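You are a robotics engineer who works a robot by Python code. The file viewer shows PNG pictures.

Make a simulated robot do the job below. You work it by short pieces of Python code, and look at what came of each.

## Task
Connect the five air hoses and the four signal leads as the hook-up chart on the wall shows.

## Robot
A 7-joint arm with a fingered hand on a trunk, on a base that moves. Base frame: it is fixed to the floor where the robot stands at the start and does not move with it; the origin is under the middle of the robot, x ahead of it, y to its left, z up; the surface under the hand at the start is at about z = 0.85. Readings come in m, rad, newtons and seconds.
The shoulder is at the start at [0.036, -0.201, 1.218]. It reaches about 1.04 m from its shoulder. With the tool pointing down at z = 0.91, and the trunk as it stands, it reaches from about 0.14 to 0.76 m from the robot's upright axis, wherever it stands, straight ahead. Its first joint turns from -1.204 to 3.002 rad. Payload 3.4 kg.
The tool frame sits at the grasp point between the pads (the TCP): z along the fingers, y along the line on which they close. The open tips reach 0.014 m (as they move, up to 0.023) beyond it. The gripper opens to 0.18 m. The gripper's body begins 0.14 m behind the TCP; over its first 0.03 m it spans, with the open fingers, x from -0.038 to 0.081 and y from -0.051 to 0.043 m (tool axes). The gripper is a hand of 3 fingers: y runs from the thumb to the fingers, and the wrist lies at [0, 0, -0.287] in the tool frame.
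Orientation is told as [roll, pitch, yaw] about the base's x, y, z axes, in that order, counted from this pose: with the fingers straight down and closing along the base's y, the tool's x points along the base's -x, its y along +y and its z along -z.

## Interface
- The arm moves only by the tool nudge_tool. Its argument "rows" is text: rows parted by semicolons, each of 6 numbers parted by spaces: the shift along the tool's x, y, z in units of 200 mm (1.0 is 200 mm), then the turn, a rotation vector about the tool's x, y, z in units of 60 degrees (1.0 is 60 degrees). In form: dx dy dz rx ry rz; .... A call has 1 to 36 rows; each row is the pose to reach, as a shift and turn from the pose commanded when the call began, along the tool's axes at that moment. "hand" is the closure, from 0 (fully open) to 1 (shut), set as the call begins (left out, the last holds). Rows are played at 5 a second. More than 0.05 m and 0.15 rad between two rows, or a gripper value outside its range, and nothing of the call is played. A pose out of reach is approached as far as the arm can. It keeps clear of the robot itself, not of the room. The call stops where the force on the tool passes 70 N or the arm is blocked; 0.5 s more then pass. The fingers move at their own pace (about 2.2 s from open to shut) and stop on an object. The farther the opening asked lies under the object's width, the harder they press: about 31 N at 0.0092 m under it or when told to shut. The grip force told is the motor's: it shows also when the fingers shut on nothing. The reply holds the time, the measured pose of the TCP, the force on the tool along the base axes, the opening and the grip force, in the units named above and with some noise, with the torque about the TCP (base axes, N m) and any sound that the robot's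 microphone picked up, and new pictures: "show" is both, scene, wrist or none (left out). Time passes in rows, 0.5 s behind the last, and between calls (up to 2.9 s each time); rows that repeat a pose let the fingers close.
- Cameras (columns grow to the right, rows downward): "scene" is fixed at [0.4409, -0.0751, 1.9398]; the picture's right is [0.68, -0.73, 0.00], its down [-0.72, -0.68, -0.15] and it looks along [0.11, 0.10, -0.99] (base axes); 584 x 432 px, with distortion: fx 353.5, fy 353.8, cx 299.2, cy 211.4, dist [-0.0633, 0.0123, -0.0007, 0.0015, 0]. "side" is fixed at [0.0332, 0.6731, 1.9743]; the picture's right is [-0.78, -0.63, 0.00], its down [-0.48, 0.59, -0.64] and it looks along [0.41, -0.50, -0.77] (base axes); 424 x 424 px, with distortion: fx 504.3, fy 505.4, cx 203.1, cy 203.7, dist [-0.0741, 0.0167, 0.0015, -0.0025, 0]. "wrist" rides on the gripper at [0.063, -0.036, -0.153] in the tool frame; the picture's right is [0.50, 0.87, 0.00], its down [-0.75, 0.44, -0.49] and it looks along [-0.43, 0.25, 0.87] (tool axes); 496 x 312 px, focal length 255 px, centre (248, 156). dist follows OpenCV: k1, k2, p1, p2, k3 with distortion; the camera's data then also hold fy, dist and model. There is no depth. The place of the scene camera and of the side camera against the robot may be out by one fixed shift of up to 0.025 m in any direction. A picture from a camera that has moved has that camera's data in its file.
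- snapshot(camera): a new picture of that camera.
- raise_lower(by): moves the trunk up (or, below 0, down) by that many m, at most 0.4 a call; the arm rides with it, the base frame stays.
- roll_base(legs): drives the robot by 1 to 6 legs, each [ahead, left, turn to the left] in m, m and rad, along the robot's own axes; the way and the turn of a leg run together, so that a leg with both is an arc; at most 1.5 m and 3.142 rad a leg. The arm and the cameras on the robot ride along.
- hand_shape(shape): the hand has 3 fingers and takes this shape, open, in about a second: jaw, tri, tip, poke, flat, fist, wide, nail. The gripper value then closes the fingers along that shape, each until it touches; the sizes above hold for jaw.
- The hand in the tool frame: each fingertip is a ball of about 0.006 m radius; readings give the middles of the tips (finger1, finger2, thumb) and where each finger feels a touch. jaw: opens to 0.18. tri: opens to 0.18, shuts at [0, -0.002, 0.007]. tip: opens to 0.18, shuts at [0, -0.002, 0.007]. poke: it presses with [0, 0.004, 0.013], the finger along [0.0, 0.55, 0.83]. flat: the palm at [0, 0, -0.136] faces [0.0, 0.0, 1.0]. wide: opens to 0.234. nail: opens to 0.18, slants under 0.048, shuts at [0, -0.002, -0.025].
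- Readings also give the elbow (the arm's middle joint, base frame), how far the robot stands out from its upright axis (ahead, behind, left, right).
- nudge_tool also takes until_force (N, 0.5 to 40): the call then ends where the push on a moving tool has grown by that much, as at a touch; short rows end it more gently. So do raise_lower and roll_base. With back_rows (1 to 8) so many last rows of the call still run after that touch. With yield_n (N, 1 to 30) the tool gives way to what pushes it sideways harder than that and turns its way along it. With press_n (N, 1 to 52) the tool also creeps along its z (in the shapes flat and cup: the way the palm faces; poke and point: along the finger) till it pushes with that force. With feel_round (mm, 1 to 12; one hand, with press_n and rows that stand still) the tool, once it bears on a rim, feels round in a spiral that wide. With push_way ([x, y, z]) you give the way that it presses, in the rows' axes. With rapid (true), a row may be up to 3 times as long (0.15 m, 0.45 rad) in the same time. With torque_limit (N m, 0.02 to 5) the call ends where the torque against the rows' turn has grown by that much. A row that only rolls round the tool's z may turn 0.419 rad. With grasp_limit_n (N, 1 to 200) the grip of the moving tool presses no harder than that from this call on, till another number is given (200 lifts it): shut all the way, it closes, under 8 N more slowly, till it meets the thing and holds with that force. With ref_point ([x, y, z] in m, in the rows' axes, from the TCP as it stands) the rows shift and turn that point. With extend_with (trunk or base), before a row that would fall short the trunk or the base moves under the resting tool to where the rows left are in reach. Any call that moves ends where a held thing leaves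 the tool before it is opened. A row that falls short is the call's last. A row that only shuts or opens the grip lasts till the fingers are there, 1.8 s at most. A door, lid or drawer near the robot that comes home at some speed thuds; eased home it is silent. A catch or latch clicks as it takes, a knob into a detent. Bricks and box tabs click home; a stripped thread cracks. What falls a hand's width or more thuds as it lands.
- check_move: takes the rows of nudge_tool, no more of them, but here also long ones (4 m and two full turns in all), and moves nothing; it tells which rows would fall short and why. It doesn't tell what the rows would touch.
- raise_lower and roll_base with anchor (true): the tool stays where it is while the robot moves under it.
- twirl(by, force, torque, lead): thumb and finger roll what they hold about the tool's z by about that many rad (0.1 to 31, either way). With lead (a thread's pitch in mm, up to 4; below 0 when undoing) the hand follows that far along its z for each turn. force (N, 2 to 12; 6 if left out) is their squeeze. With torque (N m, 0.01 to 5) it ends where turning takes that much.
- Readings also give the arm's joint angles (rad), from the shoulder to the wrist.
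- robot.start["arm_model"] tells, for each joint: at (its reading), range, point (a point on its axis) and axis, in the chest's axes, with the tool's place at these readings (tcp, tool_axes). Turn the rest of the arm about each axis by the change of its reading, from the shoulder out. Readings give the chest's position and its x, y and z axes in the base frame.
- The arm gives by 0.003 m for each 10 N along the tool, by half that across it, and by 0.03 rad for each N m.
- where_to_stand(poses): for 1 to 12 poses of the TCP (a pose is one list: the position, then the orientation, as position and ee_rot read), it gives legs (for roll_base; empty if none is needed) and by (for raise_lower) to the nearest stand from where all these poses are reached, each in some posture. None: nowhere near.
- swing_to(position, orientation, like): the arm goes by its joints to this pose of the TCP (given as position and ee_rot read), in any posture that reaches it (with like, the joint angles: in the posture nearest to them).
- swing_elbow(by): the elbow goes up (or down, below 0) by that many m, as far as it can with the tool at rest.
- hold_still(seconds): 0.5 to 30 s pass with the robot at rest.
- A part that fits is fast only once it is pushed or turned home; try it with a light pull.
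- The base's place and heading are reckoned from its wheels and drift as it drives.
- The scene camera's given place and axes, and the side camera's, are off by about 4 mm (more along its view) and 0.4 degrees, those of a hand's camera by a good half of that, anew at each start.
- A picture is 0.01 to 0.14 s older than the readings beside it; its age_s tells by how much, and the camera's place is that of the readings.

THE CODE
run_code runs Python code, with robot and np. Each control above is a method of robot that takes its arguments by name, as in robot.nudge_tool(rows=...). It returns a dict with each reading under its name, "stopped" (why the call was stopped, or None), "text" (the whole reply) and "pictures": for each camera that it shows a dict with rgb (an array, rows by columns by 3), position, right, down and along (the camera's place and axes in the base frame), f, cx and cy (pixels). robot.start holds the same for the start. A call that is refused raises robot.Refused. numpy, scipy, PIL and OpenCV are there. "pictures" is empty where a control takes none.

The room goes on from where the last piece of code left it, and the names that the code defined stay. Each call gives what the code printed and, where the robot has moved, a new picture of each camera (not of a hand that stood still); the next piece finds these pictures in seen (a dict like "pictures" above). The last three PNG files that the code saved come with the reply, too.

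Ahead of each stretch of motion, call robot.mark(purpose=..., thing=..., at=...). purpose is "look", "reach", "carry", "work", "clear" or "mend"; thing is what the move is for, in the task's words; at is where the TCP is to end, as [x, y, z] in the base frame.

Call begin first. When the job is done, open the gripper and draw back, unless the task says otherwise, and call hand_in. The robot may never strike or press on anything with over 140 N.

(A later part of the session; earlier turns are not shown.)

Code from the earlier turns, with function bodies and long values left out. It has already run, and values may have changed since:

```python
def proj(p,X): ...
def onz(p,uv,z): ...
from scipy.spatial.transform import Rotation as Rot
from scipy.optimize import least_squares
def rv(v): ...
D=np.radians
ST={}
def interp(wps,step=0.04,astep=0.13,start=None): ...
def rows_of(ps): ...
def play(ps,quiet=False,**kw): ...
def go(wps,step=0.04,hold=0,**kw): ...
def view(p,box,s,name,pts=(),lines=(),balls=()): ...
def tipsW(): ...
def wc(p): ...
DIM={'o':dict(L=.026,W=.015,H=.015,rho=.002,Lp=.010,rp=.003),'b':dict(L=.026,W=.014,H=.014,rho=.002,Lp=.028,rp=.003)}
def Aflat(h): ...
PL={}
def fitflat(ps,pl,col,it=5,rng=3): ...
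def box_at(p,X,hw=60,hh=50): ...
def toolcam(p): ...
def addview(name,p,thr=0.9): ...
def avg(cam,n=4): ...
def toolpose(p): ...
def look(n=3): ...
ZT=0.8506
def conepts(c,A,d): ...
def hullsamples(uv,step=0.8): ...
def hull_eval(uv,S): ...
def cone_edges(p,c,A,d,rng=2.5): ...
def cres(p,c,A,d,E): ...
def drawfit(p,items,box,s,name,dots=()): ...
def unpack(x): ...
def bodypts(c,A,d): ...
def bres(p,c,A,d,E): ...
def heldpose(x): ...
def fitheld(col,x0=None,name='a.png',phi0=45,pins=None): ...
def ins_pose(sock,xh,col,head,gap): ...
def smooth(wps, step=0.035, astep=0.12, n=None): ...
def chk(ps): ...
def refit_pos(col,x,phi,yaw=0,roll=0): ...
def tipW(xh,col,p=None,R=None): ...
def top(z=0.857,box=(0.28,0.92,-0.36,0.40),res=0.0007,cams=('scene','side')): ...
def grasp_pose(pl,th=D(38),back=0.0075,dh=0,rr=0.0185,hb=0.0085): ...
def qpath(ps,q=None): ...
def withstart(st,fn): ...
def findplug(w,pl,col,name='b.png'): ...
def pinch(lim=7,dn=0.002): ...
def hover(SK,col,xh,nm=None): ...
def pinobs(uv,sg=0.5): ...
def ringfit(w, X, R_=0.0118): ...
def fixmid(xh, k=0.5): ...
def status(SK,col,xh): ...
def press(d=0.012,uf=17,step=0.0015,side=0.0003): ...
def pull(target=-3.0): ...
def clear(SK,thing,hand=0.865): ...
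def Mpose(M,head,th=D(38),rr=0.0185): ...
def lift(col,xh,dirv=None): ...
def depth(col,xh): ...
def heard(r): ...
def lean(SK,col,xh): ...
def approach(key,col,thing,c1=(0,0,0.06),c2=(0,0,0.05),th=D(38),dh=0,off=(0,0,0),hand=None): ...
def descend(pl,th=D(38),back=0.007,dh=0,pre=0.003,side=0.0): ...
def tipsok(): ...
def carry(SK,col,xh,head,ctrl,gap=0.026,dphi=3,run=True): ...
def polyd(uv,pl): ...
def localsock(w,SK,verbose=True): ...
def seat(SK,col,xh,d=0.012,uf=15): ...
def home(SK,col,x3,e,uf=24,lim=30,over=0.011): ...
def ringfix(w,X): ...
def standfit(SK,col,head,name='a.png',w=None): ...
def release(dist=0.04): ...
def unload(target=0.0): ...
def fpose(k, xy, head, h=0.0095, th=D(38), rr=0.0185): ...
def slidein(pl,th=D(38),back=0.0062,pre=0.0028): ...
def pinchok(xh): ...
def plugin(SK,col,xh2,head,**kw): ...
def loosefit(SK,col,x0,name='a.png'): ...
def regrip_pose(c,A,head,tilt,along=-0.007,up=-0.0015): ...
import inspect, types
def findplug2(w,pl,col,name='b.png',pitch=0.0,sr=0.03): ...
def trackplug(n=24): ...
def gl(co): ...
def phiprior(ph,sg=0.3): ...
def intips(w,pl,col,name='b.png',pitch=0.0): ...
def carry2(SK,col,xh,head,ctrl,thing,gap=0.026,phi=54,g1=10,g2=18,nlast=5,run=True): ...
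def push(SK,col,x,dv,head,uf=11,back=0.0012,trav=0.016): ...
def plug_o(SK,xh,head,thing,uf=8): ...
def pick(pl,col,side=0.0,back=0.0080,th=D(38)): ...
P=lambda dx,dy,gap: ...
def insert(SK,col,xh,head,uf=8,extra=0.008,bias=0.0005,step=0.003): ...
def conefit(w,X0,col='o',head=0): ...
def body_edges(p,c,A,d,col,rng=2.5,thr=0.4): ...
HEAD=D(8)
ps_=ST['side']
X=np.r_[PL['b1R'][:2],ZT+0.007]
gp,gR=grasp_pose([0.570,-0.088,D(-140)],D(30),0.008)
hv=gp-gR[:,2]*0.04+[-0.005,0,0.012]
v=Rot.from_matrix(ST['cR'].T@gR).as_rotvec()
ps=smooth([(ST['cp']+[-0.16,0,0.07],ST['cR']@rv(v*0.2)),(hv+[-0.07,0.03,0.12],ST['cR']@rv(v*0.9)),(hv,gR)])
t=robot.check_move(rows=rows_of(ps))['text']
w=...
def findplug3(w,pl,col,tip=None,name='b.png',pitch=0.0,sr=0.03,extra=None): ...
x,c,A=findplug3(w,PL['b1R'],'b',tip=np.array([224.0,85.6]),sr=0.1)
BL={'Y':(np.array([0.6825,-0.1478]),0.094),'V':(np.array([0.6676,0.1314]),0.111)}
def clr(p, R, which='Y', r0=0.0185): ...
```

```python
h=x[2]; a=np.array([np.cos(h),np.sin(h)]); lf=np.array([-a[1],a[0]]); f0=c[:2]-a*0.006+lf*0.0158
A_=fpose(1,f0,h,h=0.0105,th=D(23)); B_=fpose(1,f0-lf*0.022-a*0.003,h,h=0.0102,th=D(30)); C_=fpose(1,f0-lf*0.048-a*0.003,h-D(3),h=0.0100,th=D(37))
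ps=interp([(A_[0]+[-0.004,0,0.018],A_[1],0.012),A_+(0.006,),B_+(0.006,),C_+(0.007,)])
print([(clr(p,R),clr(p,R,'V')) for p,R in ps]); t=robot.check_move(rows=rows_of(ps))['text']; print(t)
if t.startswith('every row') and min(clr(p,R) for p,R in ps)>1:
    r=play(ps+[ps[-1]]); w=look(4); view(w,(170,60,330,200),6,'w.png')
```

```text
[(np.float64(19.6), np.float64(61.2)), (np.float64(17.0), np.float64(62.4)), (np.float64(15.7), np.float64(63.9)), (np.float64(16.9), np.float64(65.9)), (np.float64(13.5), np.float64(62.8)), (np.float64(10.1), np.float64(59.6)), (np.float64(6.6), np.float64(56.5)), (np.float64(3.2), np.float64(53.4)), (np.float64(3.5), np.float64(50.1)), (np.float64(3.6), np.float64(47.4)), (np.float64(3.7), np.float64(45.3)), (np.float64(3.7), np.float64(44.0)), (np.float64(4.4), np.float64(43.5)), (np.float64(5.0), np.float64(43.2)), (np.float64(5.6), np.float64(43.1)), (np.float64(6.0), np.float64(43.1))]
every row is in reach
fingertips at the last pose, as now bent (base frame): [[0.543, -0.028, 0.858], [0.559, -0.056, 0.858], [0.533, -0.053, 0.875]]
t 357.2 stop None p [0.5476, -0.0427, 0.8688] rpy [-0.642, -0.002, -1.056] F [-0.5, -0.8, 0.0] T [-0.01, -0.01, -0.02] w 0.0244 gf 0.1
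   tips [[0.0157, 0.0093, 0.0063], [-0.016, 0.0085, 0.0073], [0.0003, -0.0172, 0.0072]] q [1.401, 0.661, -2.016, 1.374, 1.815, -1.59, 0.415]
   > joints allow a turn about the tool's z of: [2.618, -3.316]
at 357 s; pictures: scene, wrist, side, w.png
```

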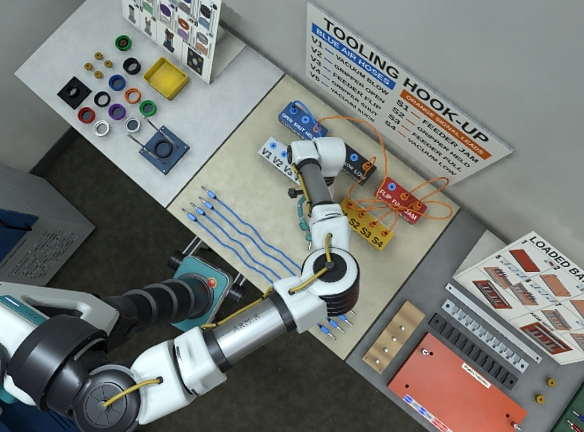

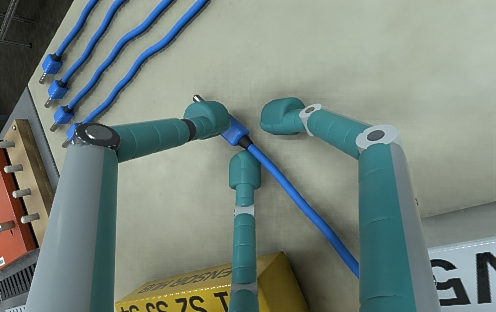

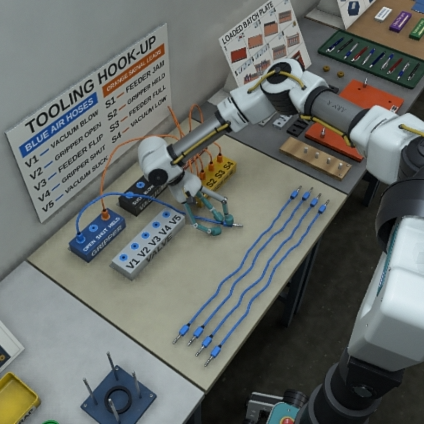

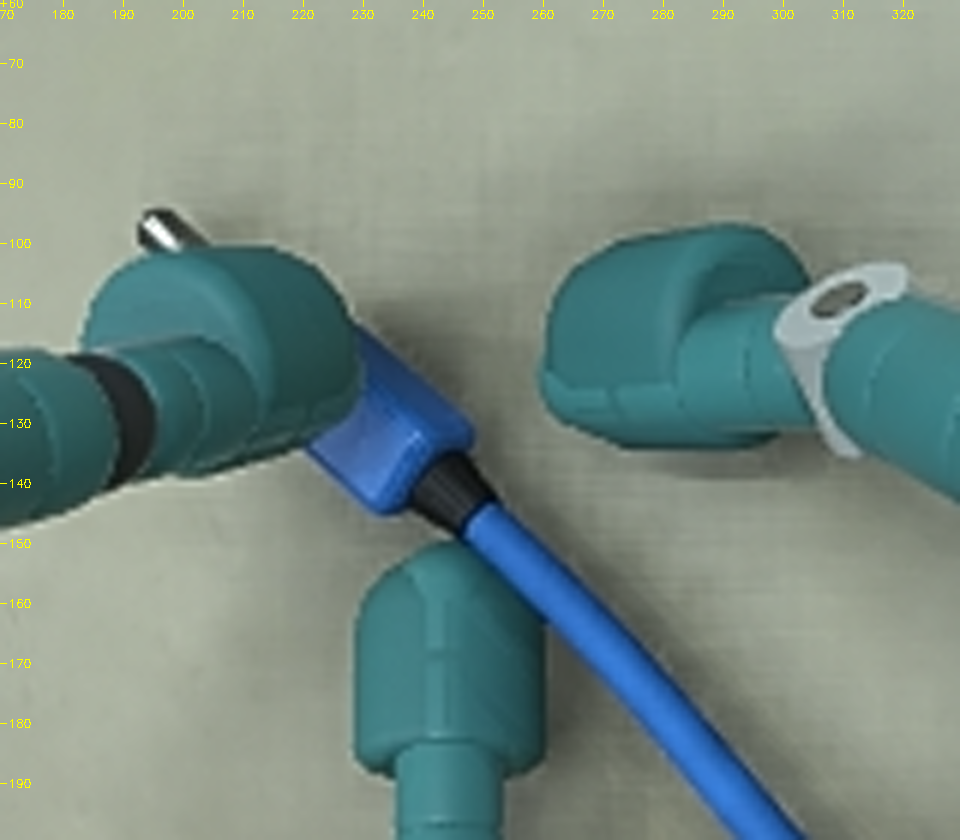

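```python
X=onz(w,(229,126),ZT+0.007); x,c,A=findplug3(w,[X[0],X[1],D(-146)],'b',tip=np.array([196.0,98.0]),sr=0.03,name='c.png')
pl=np.r_[c[:2],x[2]]; print('tips',((np.array(tipsW())-c)@A*1e3).round(1).tolist())
def pick_in(pl,col,back=0.0078):
    gp,gR=grasp_pose(pl,D(38),back); a=np.array([np.cos(pl[2]),np.sin(pl[2]),0]); d=np.dot(gp-ST['cp'],a); print('clear',clr(gp,gR),clr(gp,gR,'V'),'ahead',round(d*1e3,1))
    wps=([(gp-a*min(d*0.6,0.010)+[0,0,0.002],gR,0.006)] if d>0.004 else [])+[(gp+[0,0,0.001],gR,0.005),(gp-[0,0,0.0028],gR,0.003)]
    r=go(wps); w=look(); pl,T=intips(w,pl,col)
    if not(tipsok() and -0.0118<T[:2,0].mean()<-0.0078): print('NOT PINCHED'); return None
    w=pinch(); xh0=fitheld(col,phi0=41); c,A=heldpose(xh0); T=(np.array(ST['r']['fingertips'])-c)@A
    if not(pinchok(xh0) and T[:2,0].mean()<-0.0045): print('POOR PINCH'); return None
    return xh0
xh0=pick_in(pl,'b')
```

```text
plug [ 0.5328 -0.0586  0.8578] deg [-150.2    0.     2.4] n 106 rms 0.3
tips [[-25.2, -22.7, 3.5], [-23.8, 9.0, 2.0], [-3.4, -6.8, 18.1]]
clear 9.0 49.4 ahead 14.1
t 359.1 stop None p [0.54, -0.0562, 0.8671] rpy [-0.66, 0.002, -1.047] F [1.2, 0.7, 5.8] T [0.01, -0.01, -0.02] w 0.0241 gf 0.1
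   tips [[0.0143, 0.007, 0.007], [-0.0157, 0.0065, 0.007], [0.0003, -0.0172, 0.0072]] q [1.391, 0.681, -2.018, 1.382, 1.808, -1.599, 0.398]
   > touch: [[0.0127, 0.0097, 0.0147], [-0.0143, 0.0105, 0.0138], -]
   > joints allow a turn about the tool's z of: [2.793, -3.316]
plug [ 0.5335 -0.0599  0.8579] deg [-1.525e+02  1.700e+00  1.000e-01] n 158 rms 0.2
tips in plug frame [[-9.0, -14.7, -0.0], [-9.9, 15.3, 0.2], [9.2, 0.2, 15.2]]
t 360.1 stop None p [0.54, -0.056, 0.865] rpy [-0.665, 0.003, -1.046] F [-0.4, -0.1, 6.2] T [-0.08, 0.1, 0.02] w 0.0148 gf 7.3
   tips [[0.0112, 0.0054, 0.0064], [-0.0111, 0.0039, 0.0075], [0.0007, -0.0128, 0.0068]] q [1.388, 0.679, -2.018, 1.377, 1.808, -1.599, 0.394]
   > mean force: [0.89, 0.6, 5.56]
   > touch: [[0.0067, 0.0042, 0.0067], [-0.0069, 0.0056, 0.0065], [0.0003, -0.0124, 0.0132]]
   > joints allow a turn about the tool's z of: [2.793, -3.316]
tips h [8.7, 8.7, 19.6]
held: phi 40.7 yaw -1.5 roll -0.0 sd [1.1 0.4 0.8] tips in plug frame mm [[-8.3, -11.1, 0.7], [-7.0, 11.2, 0.9], [5.5, -0.3, 12.3]] n 69 35 rms 0.58
at 360 s; pictures: scene, wrist, side, c.png, b.png, a.png
```

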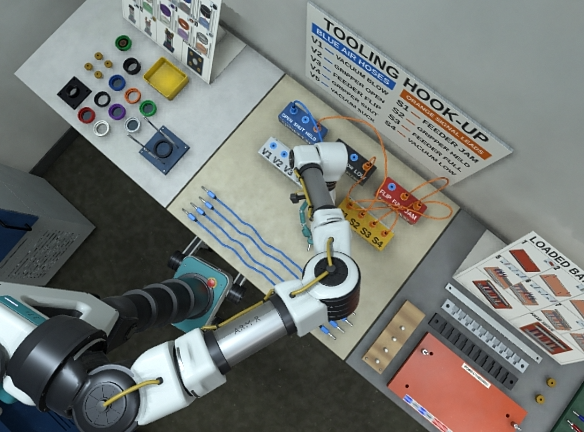

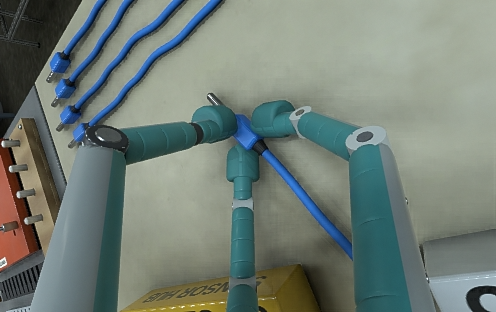

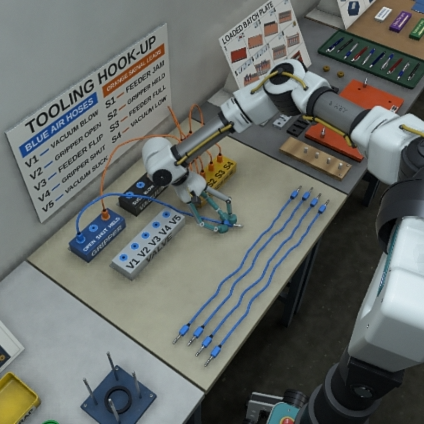

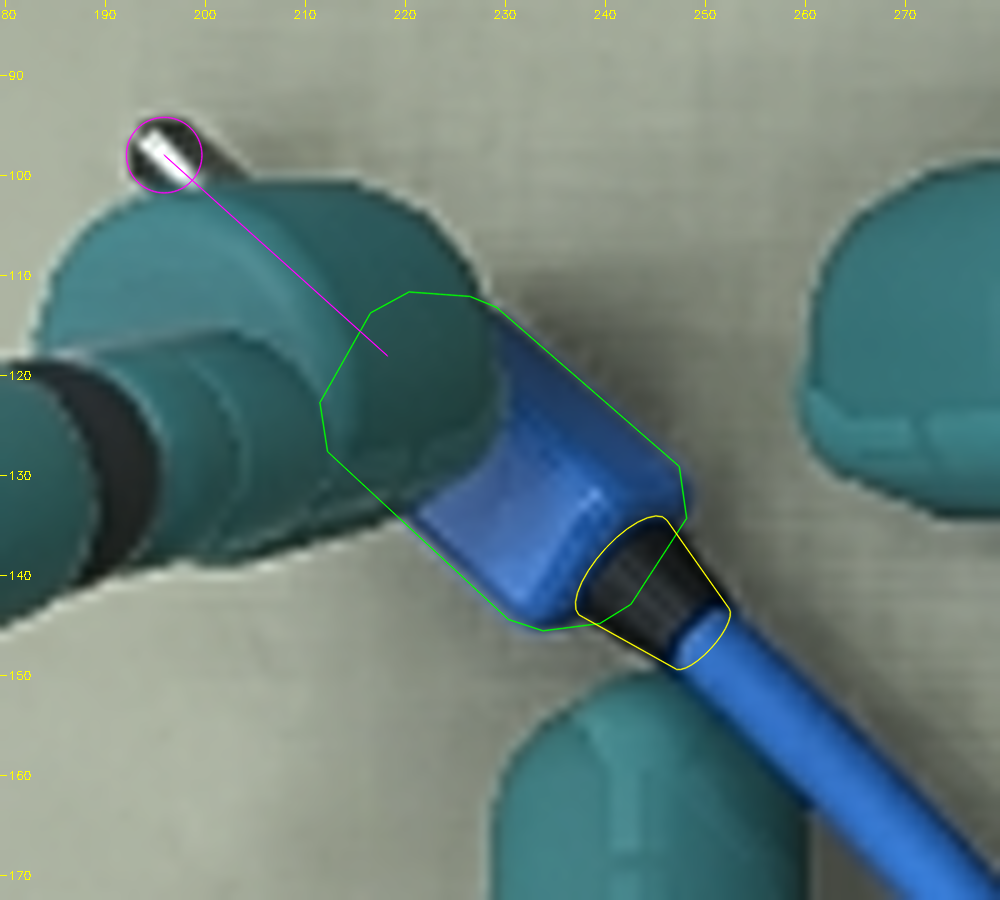

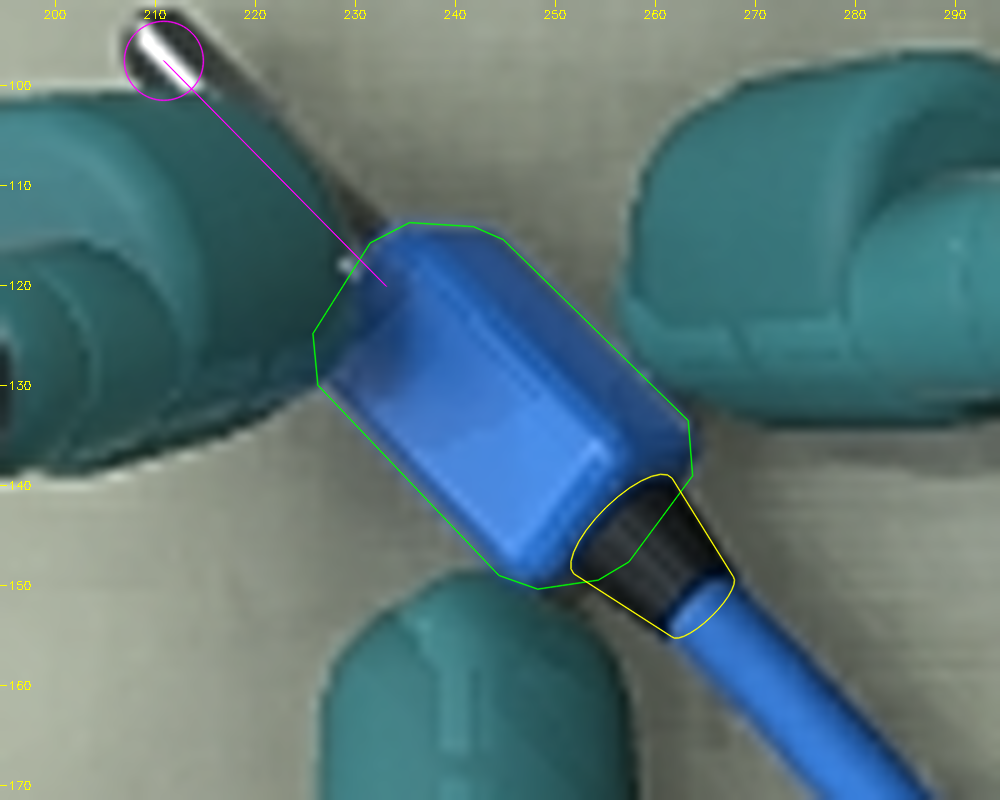

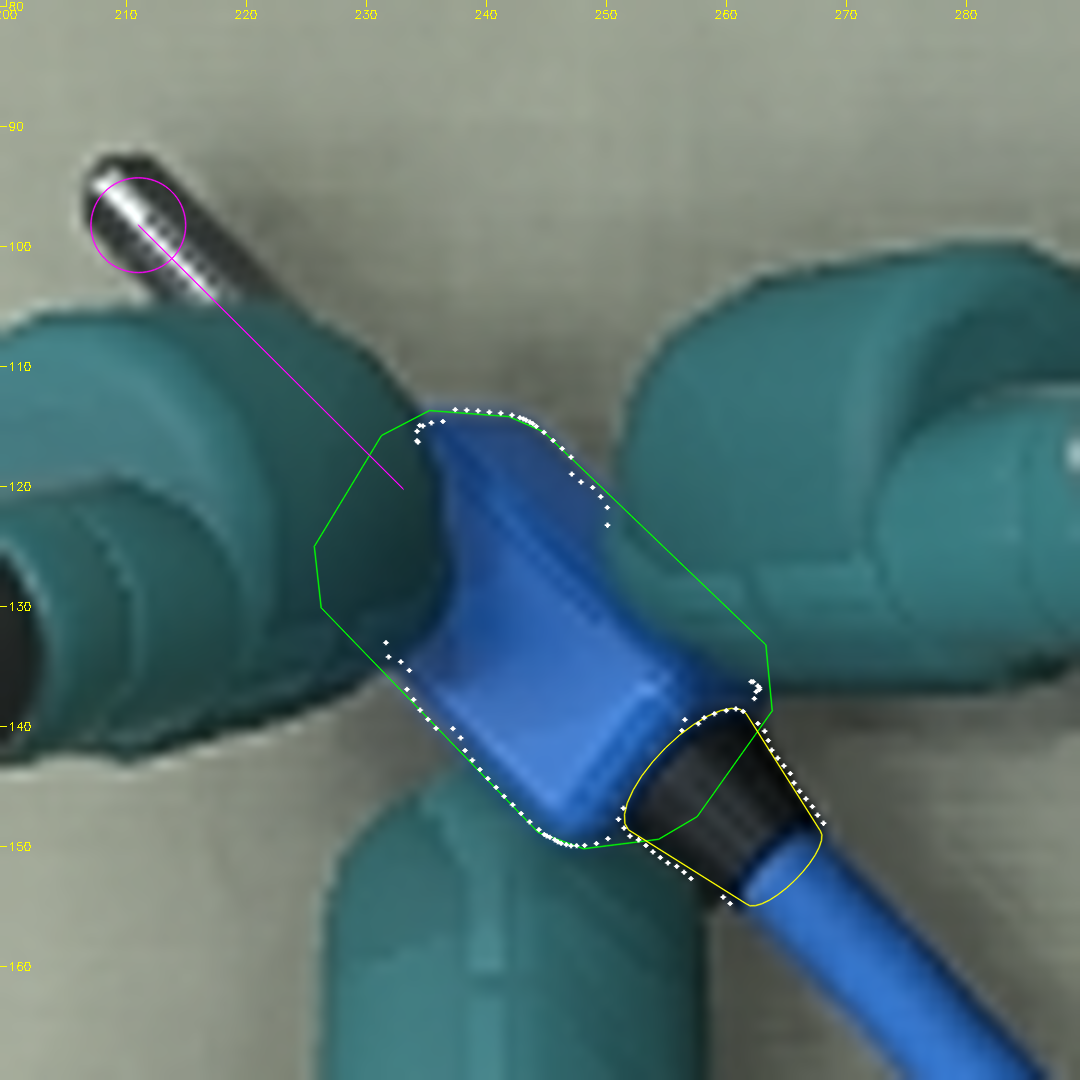

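```python
DIM['b'].update(cr0=0.0049,cr1=0.0033)
def pinobs(uv,sg=0.5):
    return lambda p,c,A,d:(proj(p,c+A[:,0]*(d['L']/2+d['Lp']-0.0013))-uv)/sg
src=inspect.getsource(drawfit).replace("d['Lp']-d['rp']","d['Lp']-(d['rp'] if d['Lp']<0.02 else 0.0013)"); exec(src)
src=inspect.getsource(findplug3).replace("pose(y)[1][:,0]*(d['L']/2+d['Lp']-d['rp'])","pose(y)[1][:,0]*(d['L']/2+d['Lp']-0.0013)"); exec(src)
xh0=fitheld('b',xh0,pins=pinobs(np.array([210.3,96.2]),0.3),name=None)
HEAD=D(8)
xh2=carry2('V2','b',xh0,HEAD,[('s',(-0.02,0.03,0.16),0.3),('a',(0.50,0.34,1.08),0.9),('a',(0.58,0.33,1.05),1),('e',(-0.01,0.01,0.04),1)],'blue air hose 1: second plug to V2',phi=51,gap=0.020)
```

```text
held: phi 40.9 yaw -1.9 roll 0.4 sd [0.5 0.3 0.9] tips in plug frame mm [[-8.2, -11.2, 0.9], [-7.1, 11.2, 0.9], [5.4, -0.1, 12.4]] n 70 35 rms 0.52
mid None 0.0137 [-0.5, -0.2, 0.0] [[0.011, 0.0051, 0.006], [-0.01, 0.0046, 0.0061], [-0.0001, -0.0083, 0.0066]]
t 366.2 stop None p [0.6566, 0.1712, 0.9598] rpy [0.678, 0.002, -1.429] F [0.0, 0.9, -0.1] T [0.03, 0.03, 0.01] w 0.0124 gf 17.7
   tips [[0.0098, 0.0045, 0.0058], [-0.01, 0.0046, 0.0061], [-0.0002, -0.0063, 0.0049]] q [1.456, 0.766, -2.124, 2.096, 0.396, -1.203, 1.895]
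   > touch: [[0.0067, 0.0049, 0.0062], [-0.0062, 0.0054, 0.0058], [0.0005, -0.002, 0.0081]]
   > joints allow a turn about the tool's z of: [2.793, -5.236]
W28  SHUT:0.96(-2.4,0.6) BLOW:0.97(-1.7,0.6) FLIP:0.93(-1.4,0.3) V1:0.99(-1.1,0.3) V2:0.97(-1.2,0.4) V5:0.98(-1.3,0.6)
held: phi 54.2 yaw -2.0 roll -0.0 sd [1.4 0.5 0.8] tips in plug frame mm [[-6.8, -9.9, 2.4], [-7.3, 9.9, 2.2], [-1.5, 0.3, 11.7]] n 42 44 rms 0.48
at 366 s; pictures: scene, wrist, side, a.png, b.png
```

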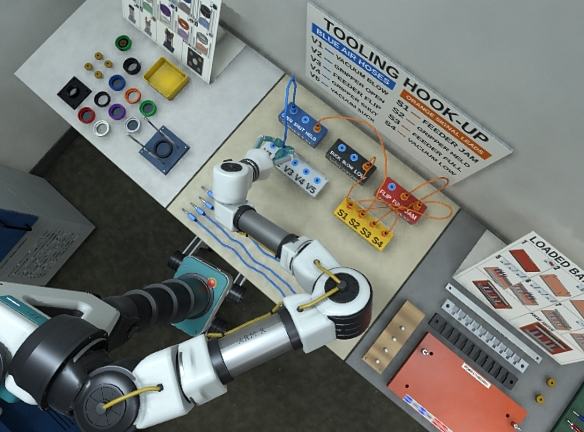

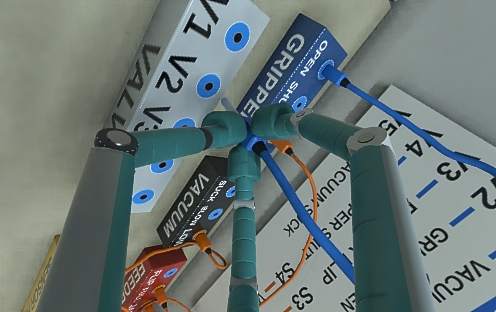

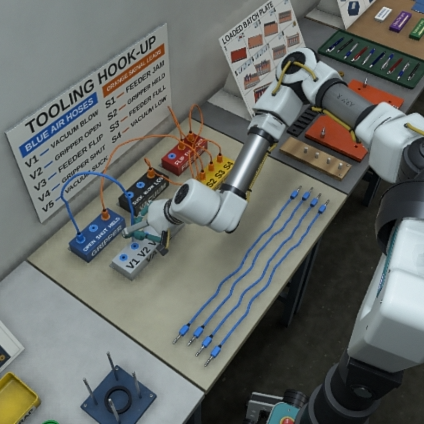

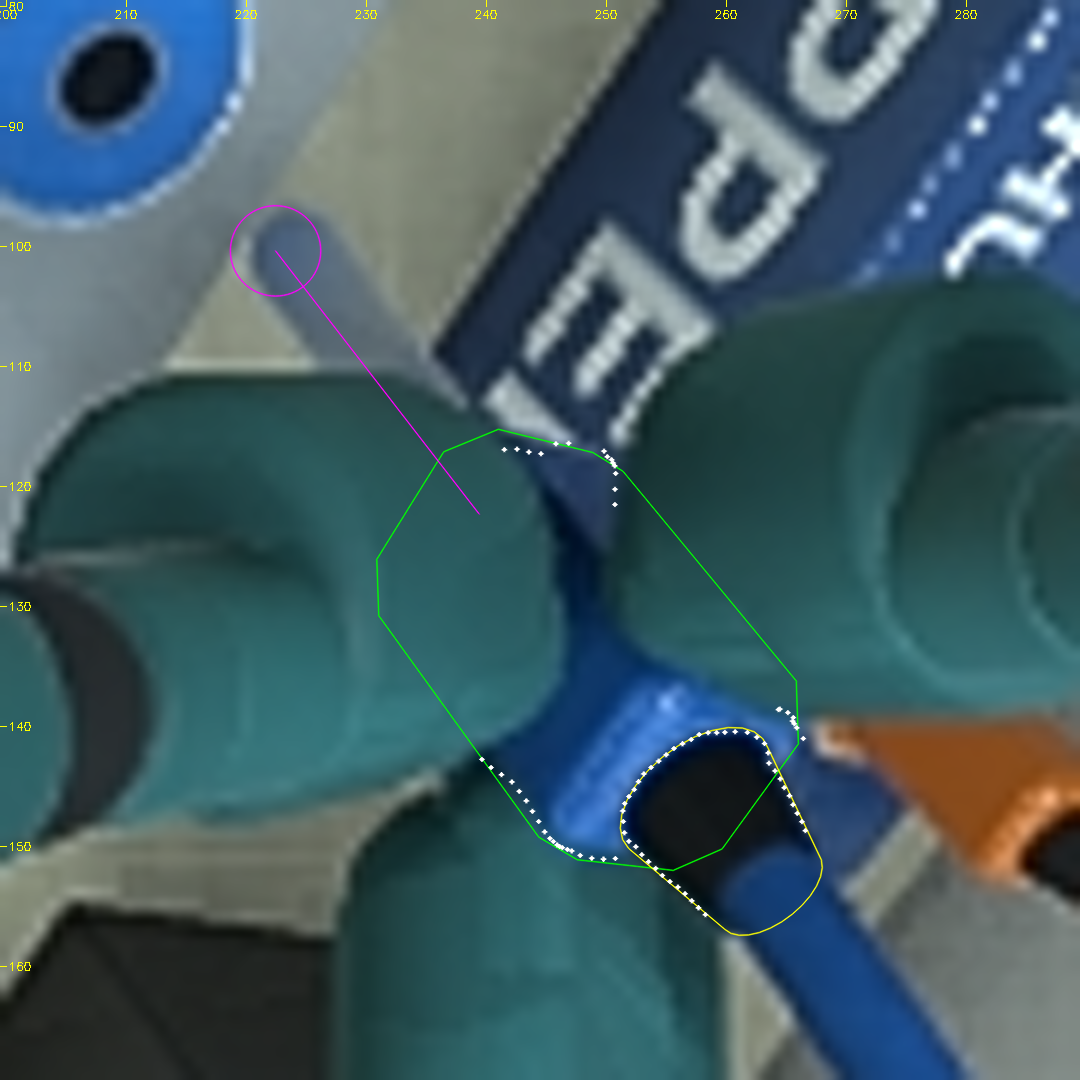

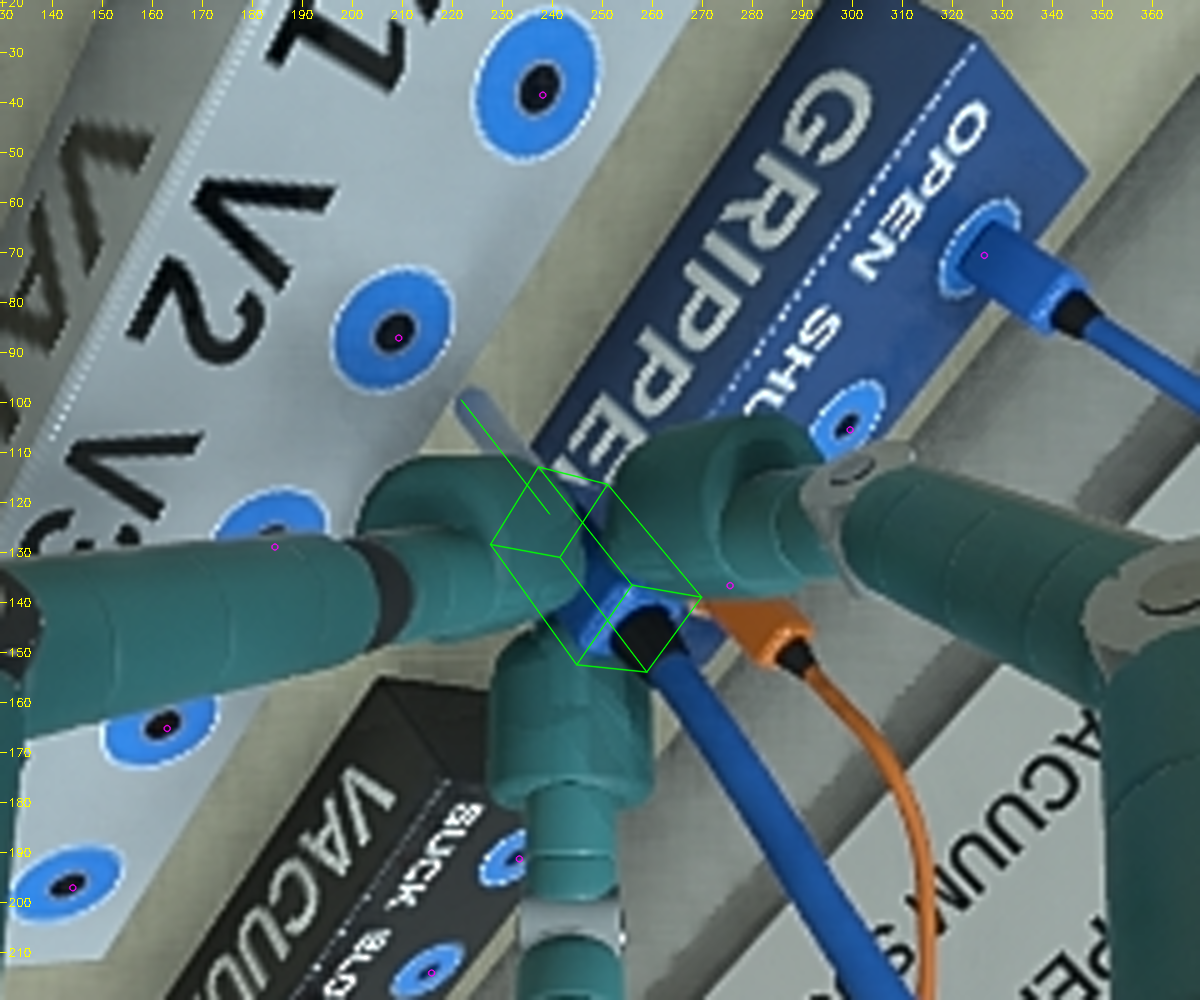

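```python
def plug_b(SK,xh,head,thing,pre=()):
    w=wc(ST['W']); S=localsock(w,SK); ST['S']=S; print('tip-S at hover',((tipW(xh,'b')-S)*1e3).round(1)); hd=np.array([np.cos(head),np.sin(head),0])
    robot.mark(purpose='work',thing=thing+': push plug into '+SK,at=ins_pose(S,xh,'b',head,-0.030)[0].tolist())
    r=go([ins_pose(S,xh,'b',head,0.005)+(0.008,),ins_pose(S,xh,'b',head,-0.011)+(0.004,)],until_force=6)
    x,dv=lean(SK,'b',xh)
    if dv[2]>0.0505: print('NOT ENTERED'); return False,x,dv
    p0,Rr=ST['cp'].copy(),ST['cR'].copy(); F0=ST['r']['force'][2]; e=-np.r_[np.clip(dv[:2],-0.002,0.002),0]*0.6; dn=dv[2]-0.026+0.0095-max(F0,0)*0.0005
    r=go([(p0+e-hd*0.0005-[0,0,0.008],Rr,0.004),(p0+e-hd*0.0007-[0,0,dn],Rr,0.0035)],until_force=15-min(F0,3)); sn=bool(heard(r))
    x,dv=lean(SK,'b',x)
    if sn and dv[2]<0.029:
        clear(SK,thing); standfit(SK,'b',head); return True,x,dv
    return False,x,dv
w=look(4); xx=fitheld('b',xh2,pins=pinobs(np.array([224.2,101.0]),0.15),name='c.png')
ok,x,dv=plug_b('V2',fixmid(xx),HEAD,'blue air hose 1'); print(ok)
if ok: top()
```

```text
held: phi 55.9 yaw -2.0 roll -0.2 sd [0.2 0.2 0.9] tips in plug frame mm [[-6.8, -9.9, 2.6], [-7.3, 9.9, 2.4], [-1.8, 0.2, 12.1]] n 43 44 rms 0.51
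tip-S at hover [ 4.   0.3 18.1]
t 368.6 stop None p [0.6565, 0.1744, 0.9318] rpy [0.596, -0.036, -1.434] F [-0.8, 0.9, 1.8] T [0.02, -0.01, -0.04] w 0.0128 gf 18.2
   tips [[0.0087, 0.006, 0.0058], [-0.01, 0.0046, 0.0061], [-0.0002, -0.0063, 0.0049]] q [1.449, 0.712, -2.128, 2.023, 0.51, -1.178, 1.848]
   > touch: [[0.007, 0.0059, 0.0061], [-0.007, 0.0044, 0.0061], [0.0001, -0.0021, 0.0082]]
   > joints allow a turn about the tool's z of: [2.967, -5.061]
held: phi 52.6 yaw -2.7 roll -0.1 sd [1.2 0.4 0.8] tips in plug frame mm [[-8.0, -9.4, 1.9], [-7.8, 9.4, 2.9], [-1.7, -0.2, 12.3]] n 50 44 rms 0.53
rear-S [ 0.8  0.1 44.6] axis [-0.058  0.003 -0.998] tip-S [ -2.4   0.3 -11.3]
t 370.8 stop None p [0.6556, 0.1747, 0.9105] rpy [0.602, -0.034, -1.434] F [-1.4, -0.3, 11.1] T [0.02, -0.1, -0.05] w 0.013 gf 18.3
   tips [[0.0102, 0.0067, 0.0065], [-0.0096, 0.0075, 0.0053], [-0.0001, -0.0047, 0.0051]] q [1.405, 0.693, -2.142, 1.979, 0.459, -1.155, 1.876]
   > touch: [[0.0071, 0.0069, 0.006], [-0.0075, 0.0071, 0.0062], [0.0004, -0.0003, 0.0073]]
   > joints allow a turn about the tool's z of: [2.793, -5.061]
   > heard: snap
held: phi 41.6 yaw -13.4 roll -5.7 sd [1.2 0.5 2.7] tips in plug frame mm [[-4.8, -9.3, -0.1], [-10.8, 9.5, 2.2], [0.3, 1.6, 9.6]] n 53 47 rms 2.46
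rear-S [ 2.3  0.3 23.7] axis [-0.27   0.163 -0.949] tip-S [-12.8   9.4 -29.4]
release None [-0.1, 0.0, -0.1] 0.0242 []
  own ring shift [-0.1 -0.1  0. ] 23
V2 gap mm 0.3 [ 1.8 -0.   0. ]
True
at 373 s; pictures: scene, wrist, side, a.png, t1.png, t2.png
```

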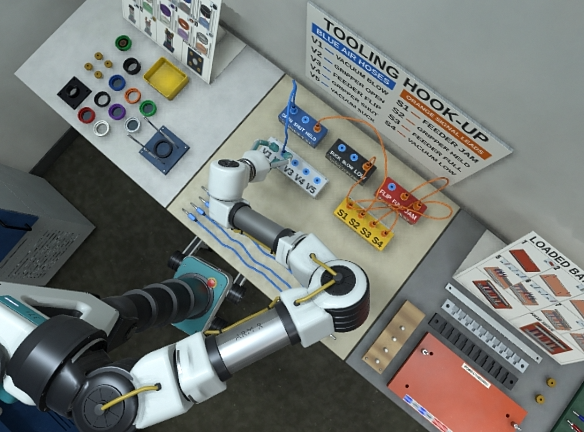

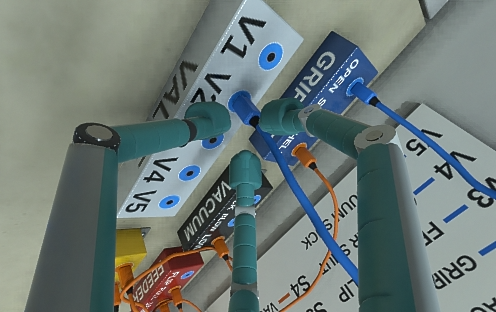

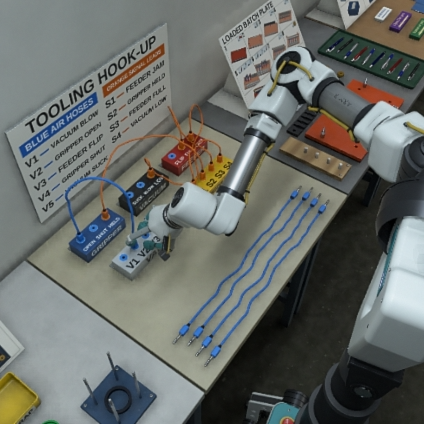

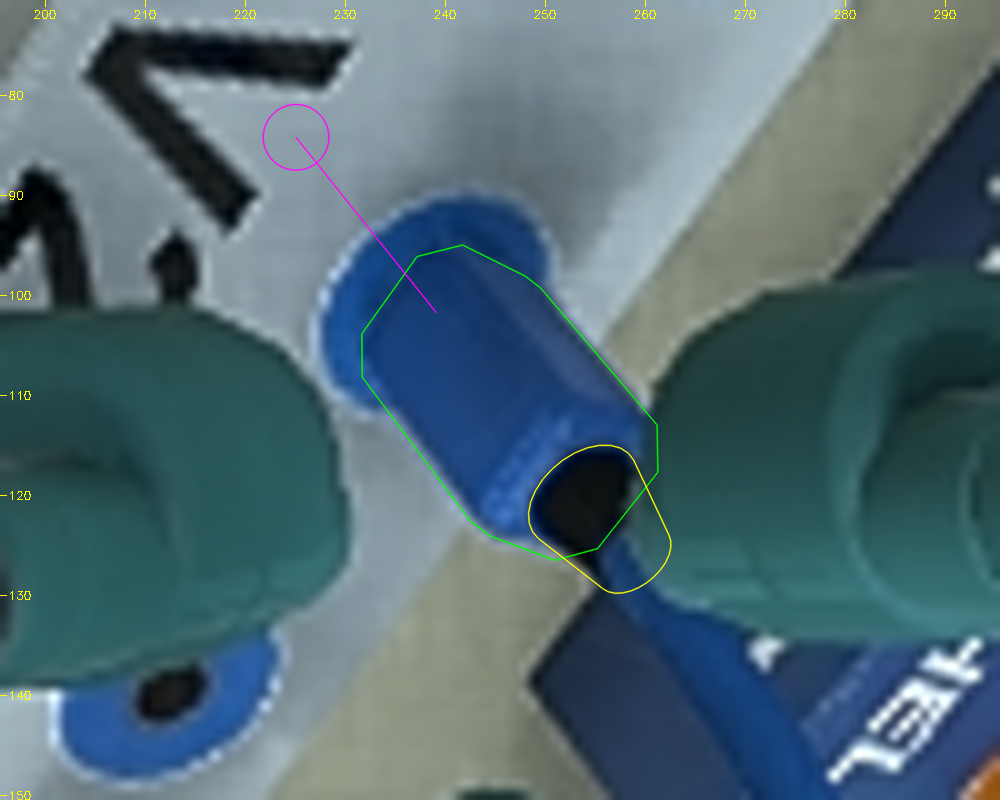

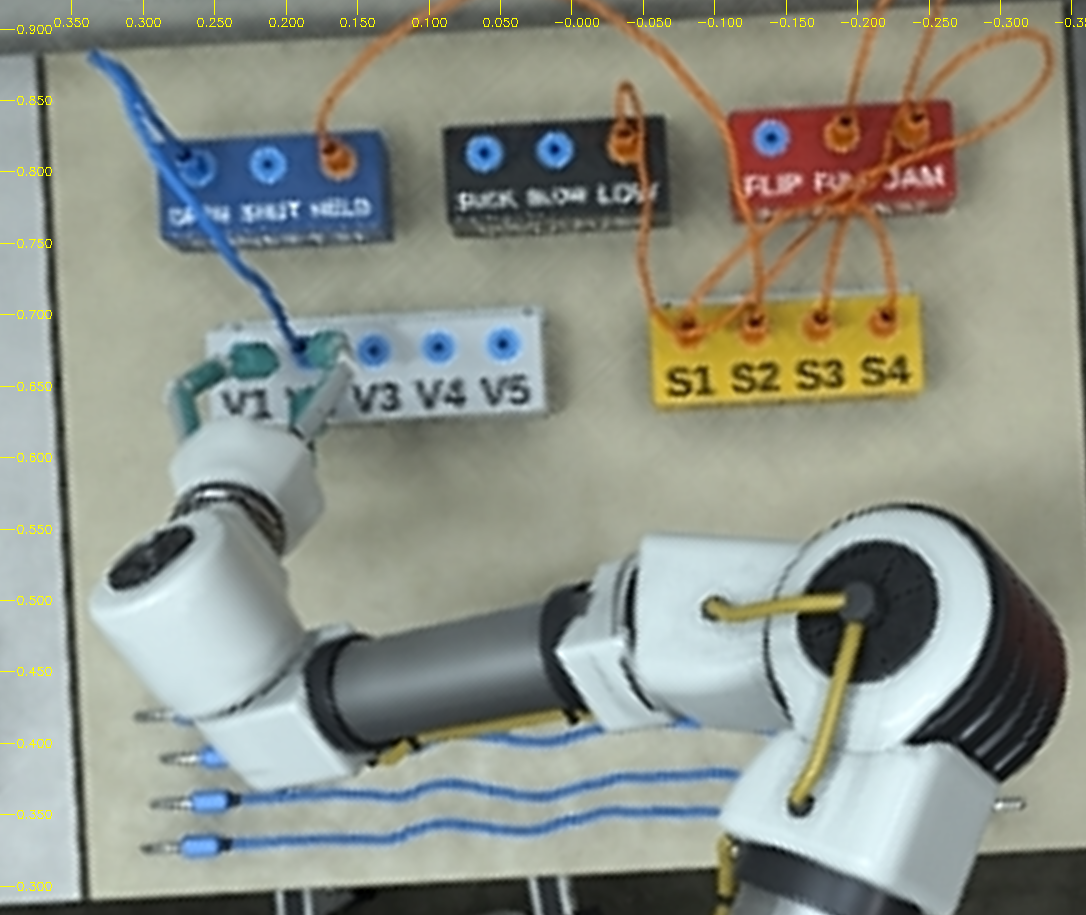

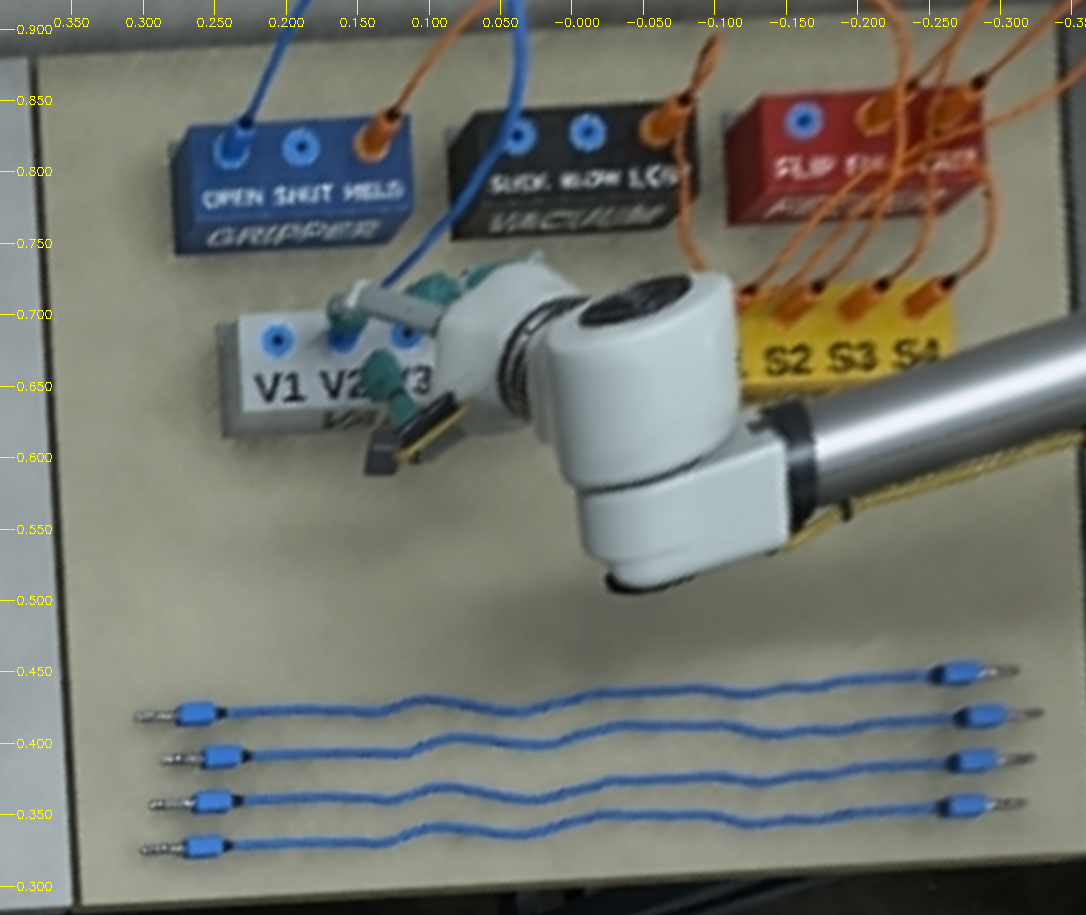

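```python
for k,pl in (('b2R',(0.449,-0.270)),('b3R',(0.419,-0.288)),('b4R',(0.387,-0.281)),('b5R',(0.356,-0.275))):
    PL[k]=fitflat([ST['side']],np.r_[pl,D(-87)],'b')
PL['b2R'][2]=D(-87)
w=approach('b2R','b','blue air hose 2: right plug',c1=(-0.08,-0.05,0.05),c2=(0,0,0.06))
```

```text
fit [ 0.4481 -0.2678 -1.4489] deg -83.0 n 17 rms 0.67
fit [ 0.4182 -0.2855 -1.4377] deg -82.4 n 17 rms 0.53
fit [ 0.3871 -0.2792 -1.4616] deg -83.7 n 16 rms 0.18
fit [ 0.3557 -0.2729 -1.4593] deg -83.6 n 16 rms 0.21
t 377.4 stop None p [0.4454, -0.2388, 0.9012] rpy [-0.662, 0.001, 0.048] F [-0.2, 0.0, -0.5] T [-0.02, 0.01, -0.01] w 0.0243 gf 0.0
   tips [[0.0156, 0.0095, 0.0072], [-0.0158, 0.0086, 0.0074], [-0.0004, -0.0186, 0.0073]] q [1.365, 1.29, -2.218, 2.276, 0.798, -1.669, -0.133]
   > joints allow a turn about the tool's z of: [3.142, -2.793]
plug [ 0.4472 -0.269  -1.501 ] deg -86.0 n 121 rms 0.26
at 377 s; pictures: scene, wrist, side, b.png
```

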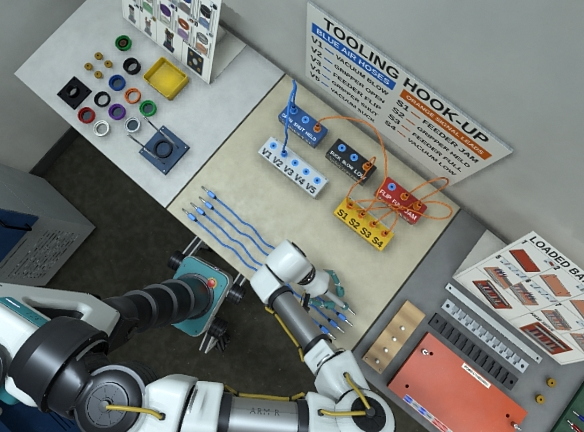

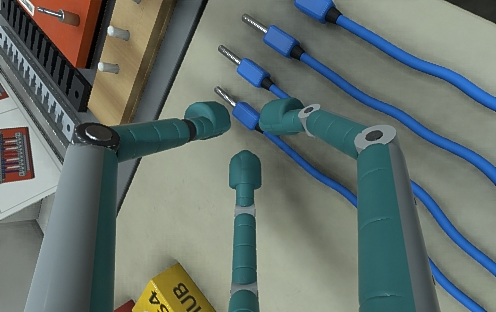

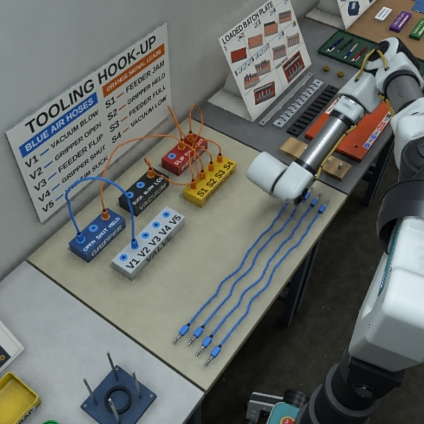

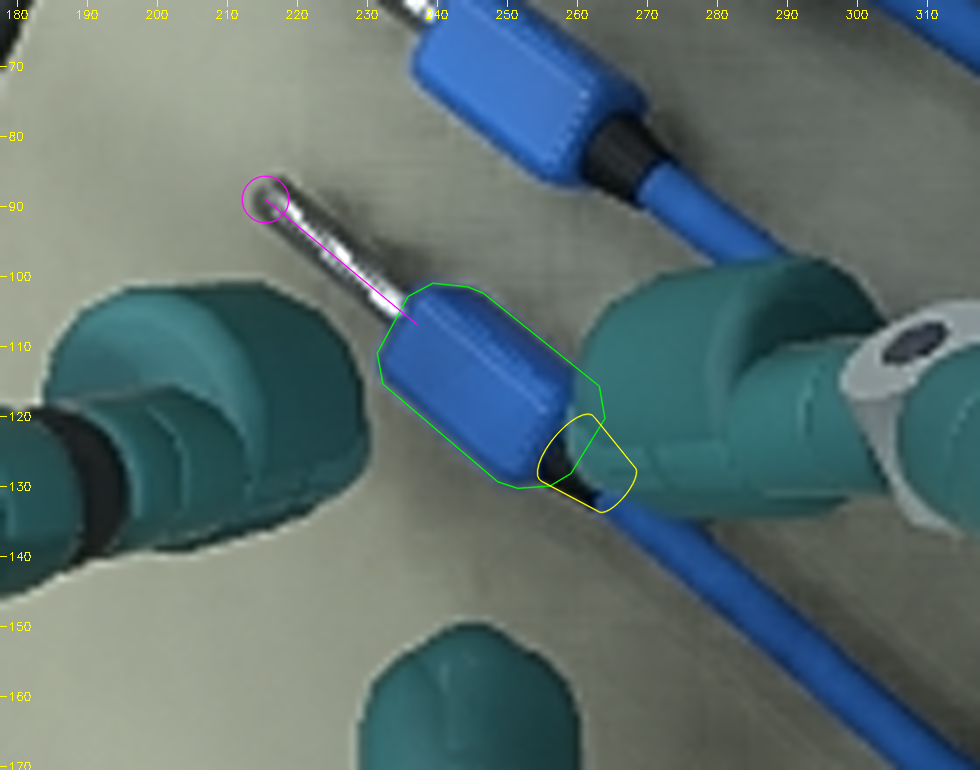

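```python
xh0=pick(PL['b2R'],'b',side=0.0012)
HEAD=D(18)
if xh0 is not None:
    xh2=carry2('SUCK','b',xh0,HEAD,[('s',(0.02,0.02,0.20),0.2),('a',(0.68,-0.22,1.22),0.7),('a',(0.70,0.0,1.16),1),('e',(-0.02,0,0.05),1)],'blue air hose 2: right plug to VACUUM SUCK',phi=52,gap=0.020)
```

```text
t 379.7 stop None p [0.4511, -0.2609, 0.8679] rpy [-0.664, 0.002, 0.073] F [-0.7, -0.4, 2.1] T [0.01, 0.01, 0.02] w 0.0248 gf 0.0
   tips [[0.0161, 0.0082, 0.0068], [-0.0161, 0.0083, 0.0067], [-0.0004, -0.0186, 0.0073]] q [1.265, 1.292, -2.189, 2.19, 0.721, -1.592, -0.173]
   > touch: [[0.0143, 0.0108, 0.0133], [-0.0123, 0.0101, 0.0142], -]
   > joints allow a turn about the tool's z of: [3.316, -2.793]
TCP err [ 1.8 -0.2 -1.2] tips h [8.1, 8.1, 24.2]
plug [ 0.4478 -0.2704  0.8576] deg [-86.8   0.1   0.2] n 152 rms 0.15
tips in plug frame [[-10.7, -13.6, 1.0], [-11.4, 18.6, 0.9], [10.4, 3.3, 17.2]]
t 381.0 stop None p [0.4506, -0.2597, 0.8671] rpy [-0.666, 0.0, 0.071] F [0.6, 0.3, 3.2] T [-0.04, -0.04, 0.03] w 0.0161 gf 7.0
   tips [[0.0109, 0.0053, 0.0055], [-0.0112, 0.0053, 0.0071], [0.0, -0.0112, 0.0054]] q [1.262, 1.29, -2.19, 2.187, 0.717, -1.59, -0.171]
   > mean force: [0.29, 0.66, 2.8]
   > touch: [[0.0073, 0.0051, 0.0055], [-0.0077, 0.0041, 0.0064], [-0.0008, -0.0106, 0.012]]
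   > joints allow a turn about the tool's z of: [3.316, -2.793]
tips h [10.5, 9.2, 20.8]
held: phi 39.1 yaw 0.3 roll 0.2 sd [1.  0.4 0.8] tips in plug frame mm [[-9.4, -11.1, 2.6], [-8.2, 11.0, 1.3], [3.4, -0.2, 13.0]] n 50 22 rms 0.24
mid None 0.0126 [0.2, 0.8, 0.1] [[0.0109, 0.0053, 0.0055], [-0.0101, 0.0066, 0.0059], [-0.0002, -0.0082, 0.0062]]
t 388.0 stop None p [0.7942, 0.0539, 0.9615] rpy [0.665, 0.005, -1.254] F [0.0, -0.5, -0.2] T [-0.01, 0.02, 0.0] w 0.0114 gf 18.3
   tips [[0.0106, 0.0055, 0.0056], [-0.0101, 0.0066, 0.0059], [0.0003, -0.0033, 0.0036]] q [1.269, 0.997, -1.777, 1.759, 0.627, -0.768, 1.18]
   > touch: [[0.0063, 0.0042, 0.0053], [-0.0073, 0.0056, 0.0058], [0.0007, -0.0006, 0.0083]]
   > joints allow a turn about the tool's z of: [3.665, -4.712]
W29  SUCK:0.97(-0.3,0.9)
held: phi 40.8 yaw 2.1 roll 0.0 sd [3.6 1.4 0.9] tips in plug frame mm [[-10.2, -10.4, 3.8], [-10.0, 10.3, 2.9], [-4.4, -0.3, 11.1]] n 26 46 rms 0.92
at 388 s; pictures: scene, wrist, side, a.png, b.png
```

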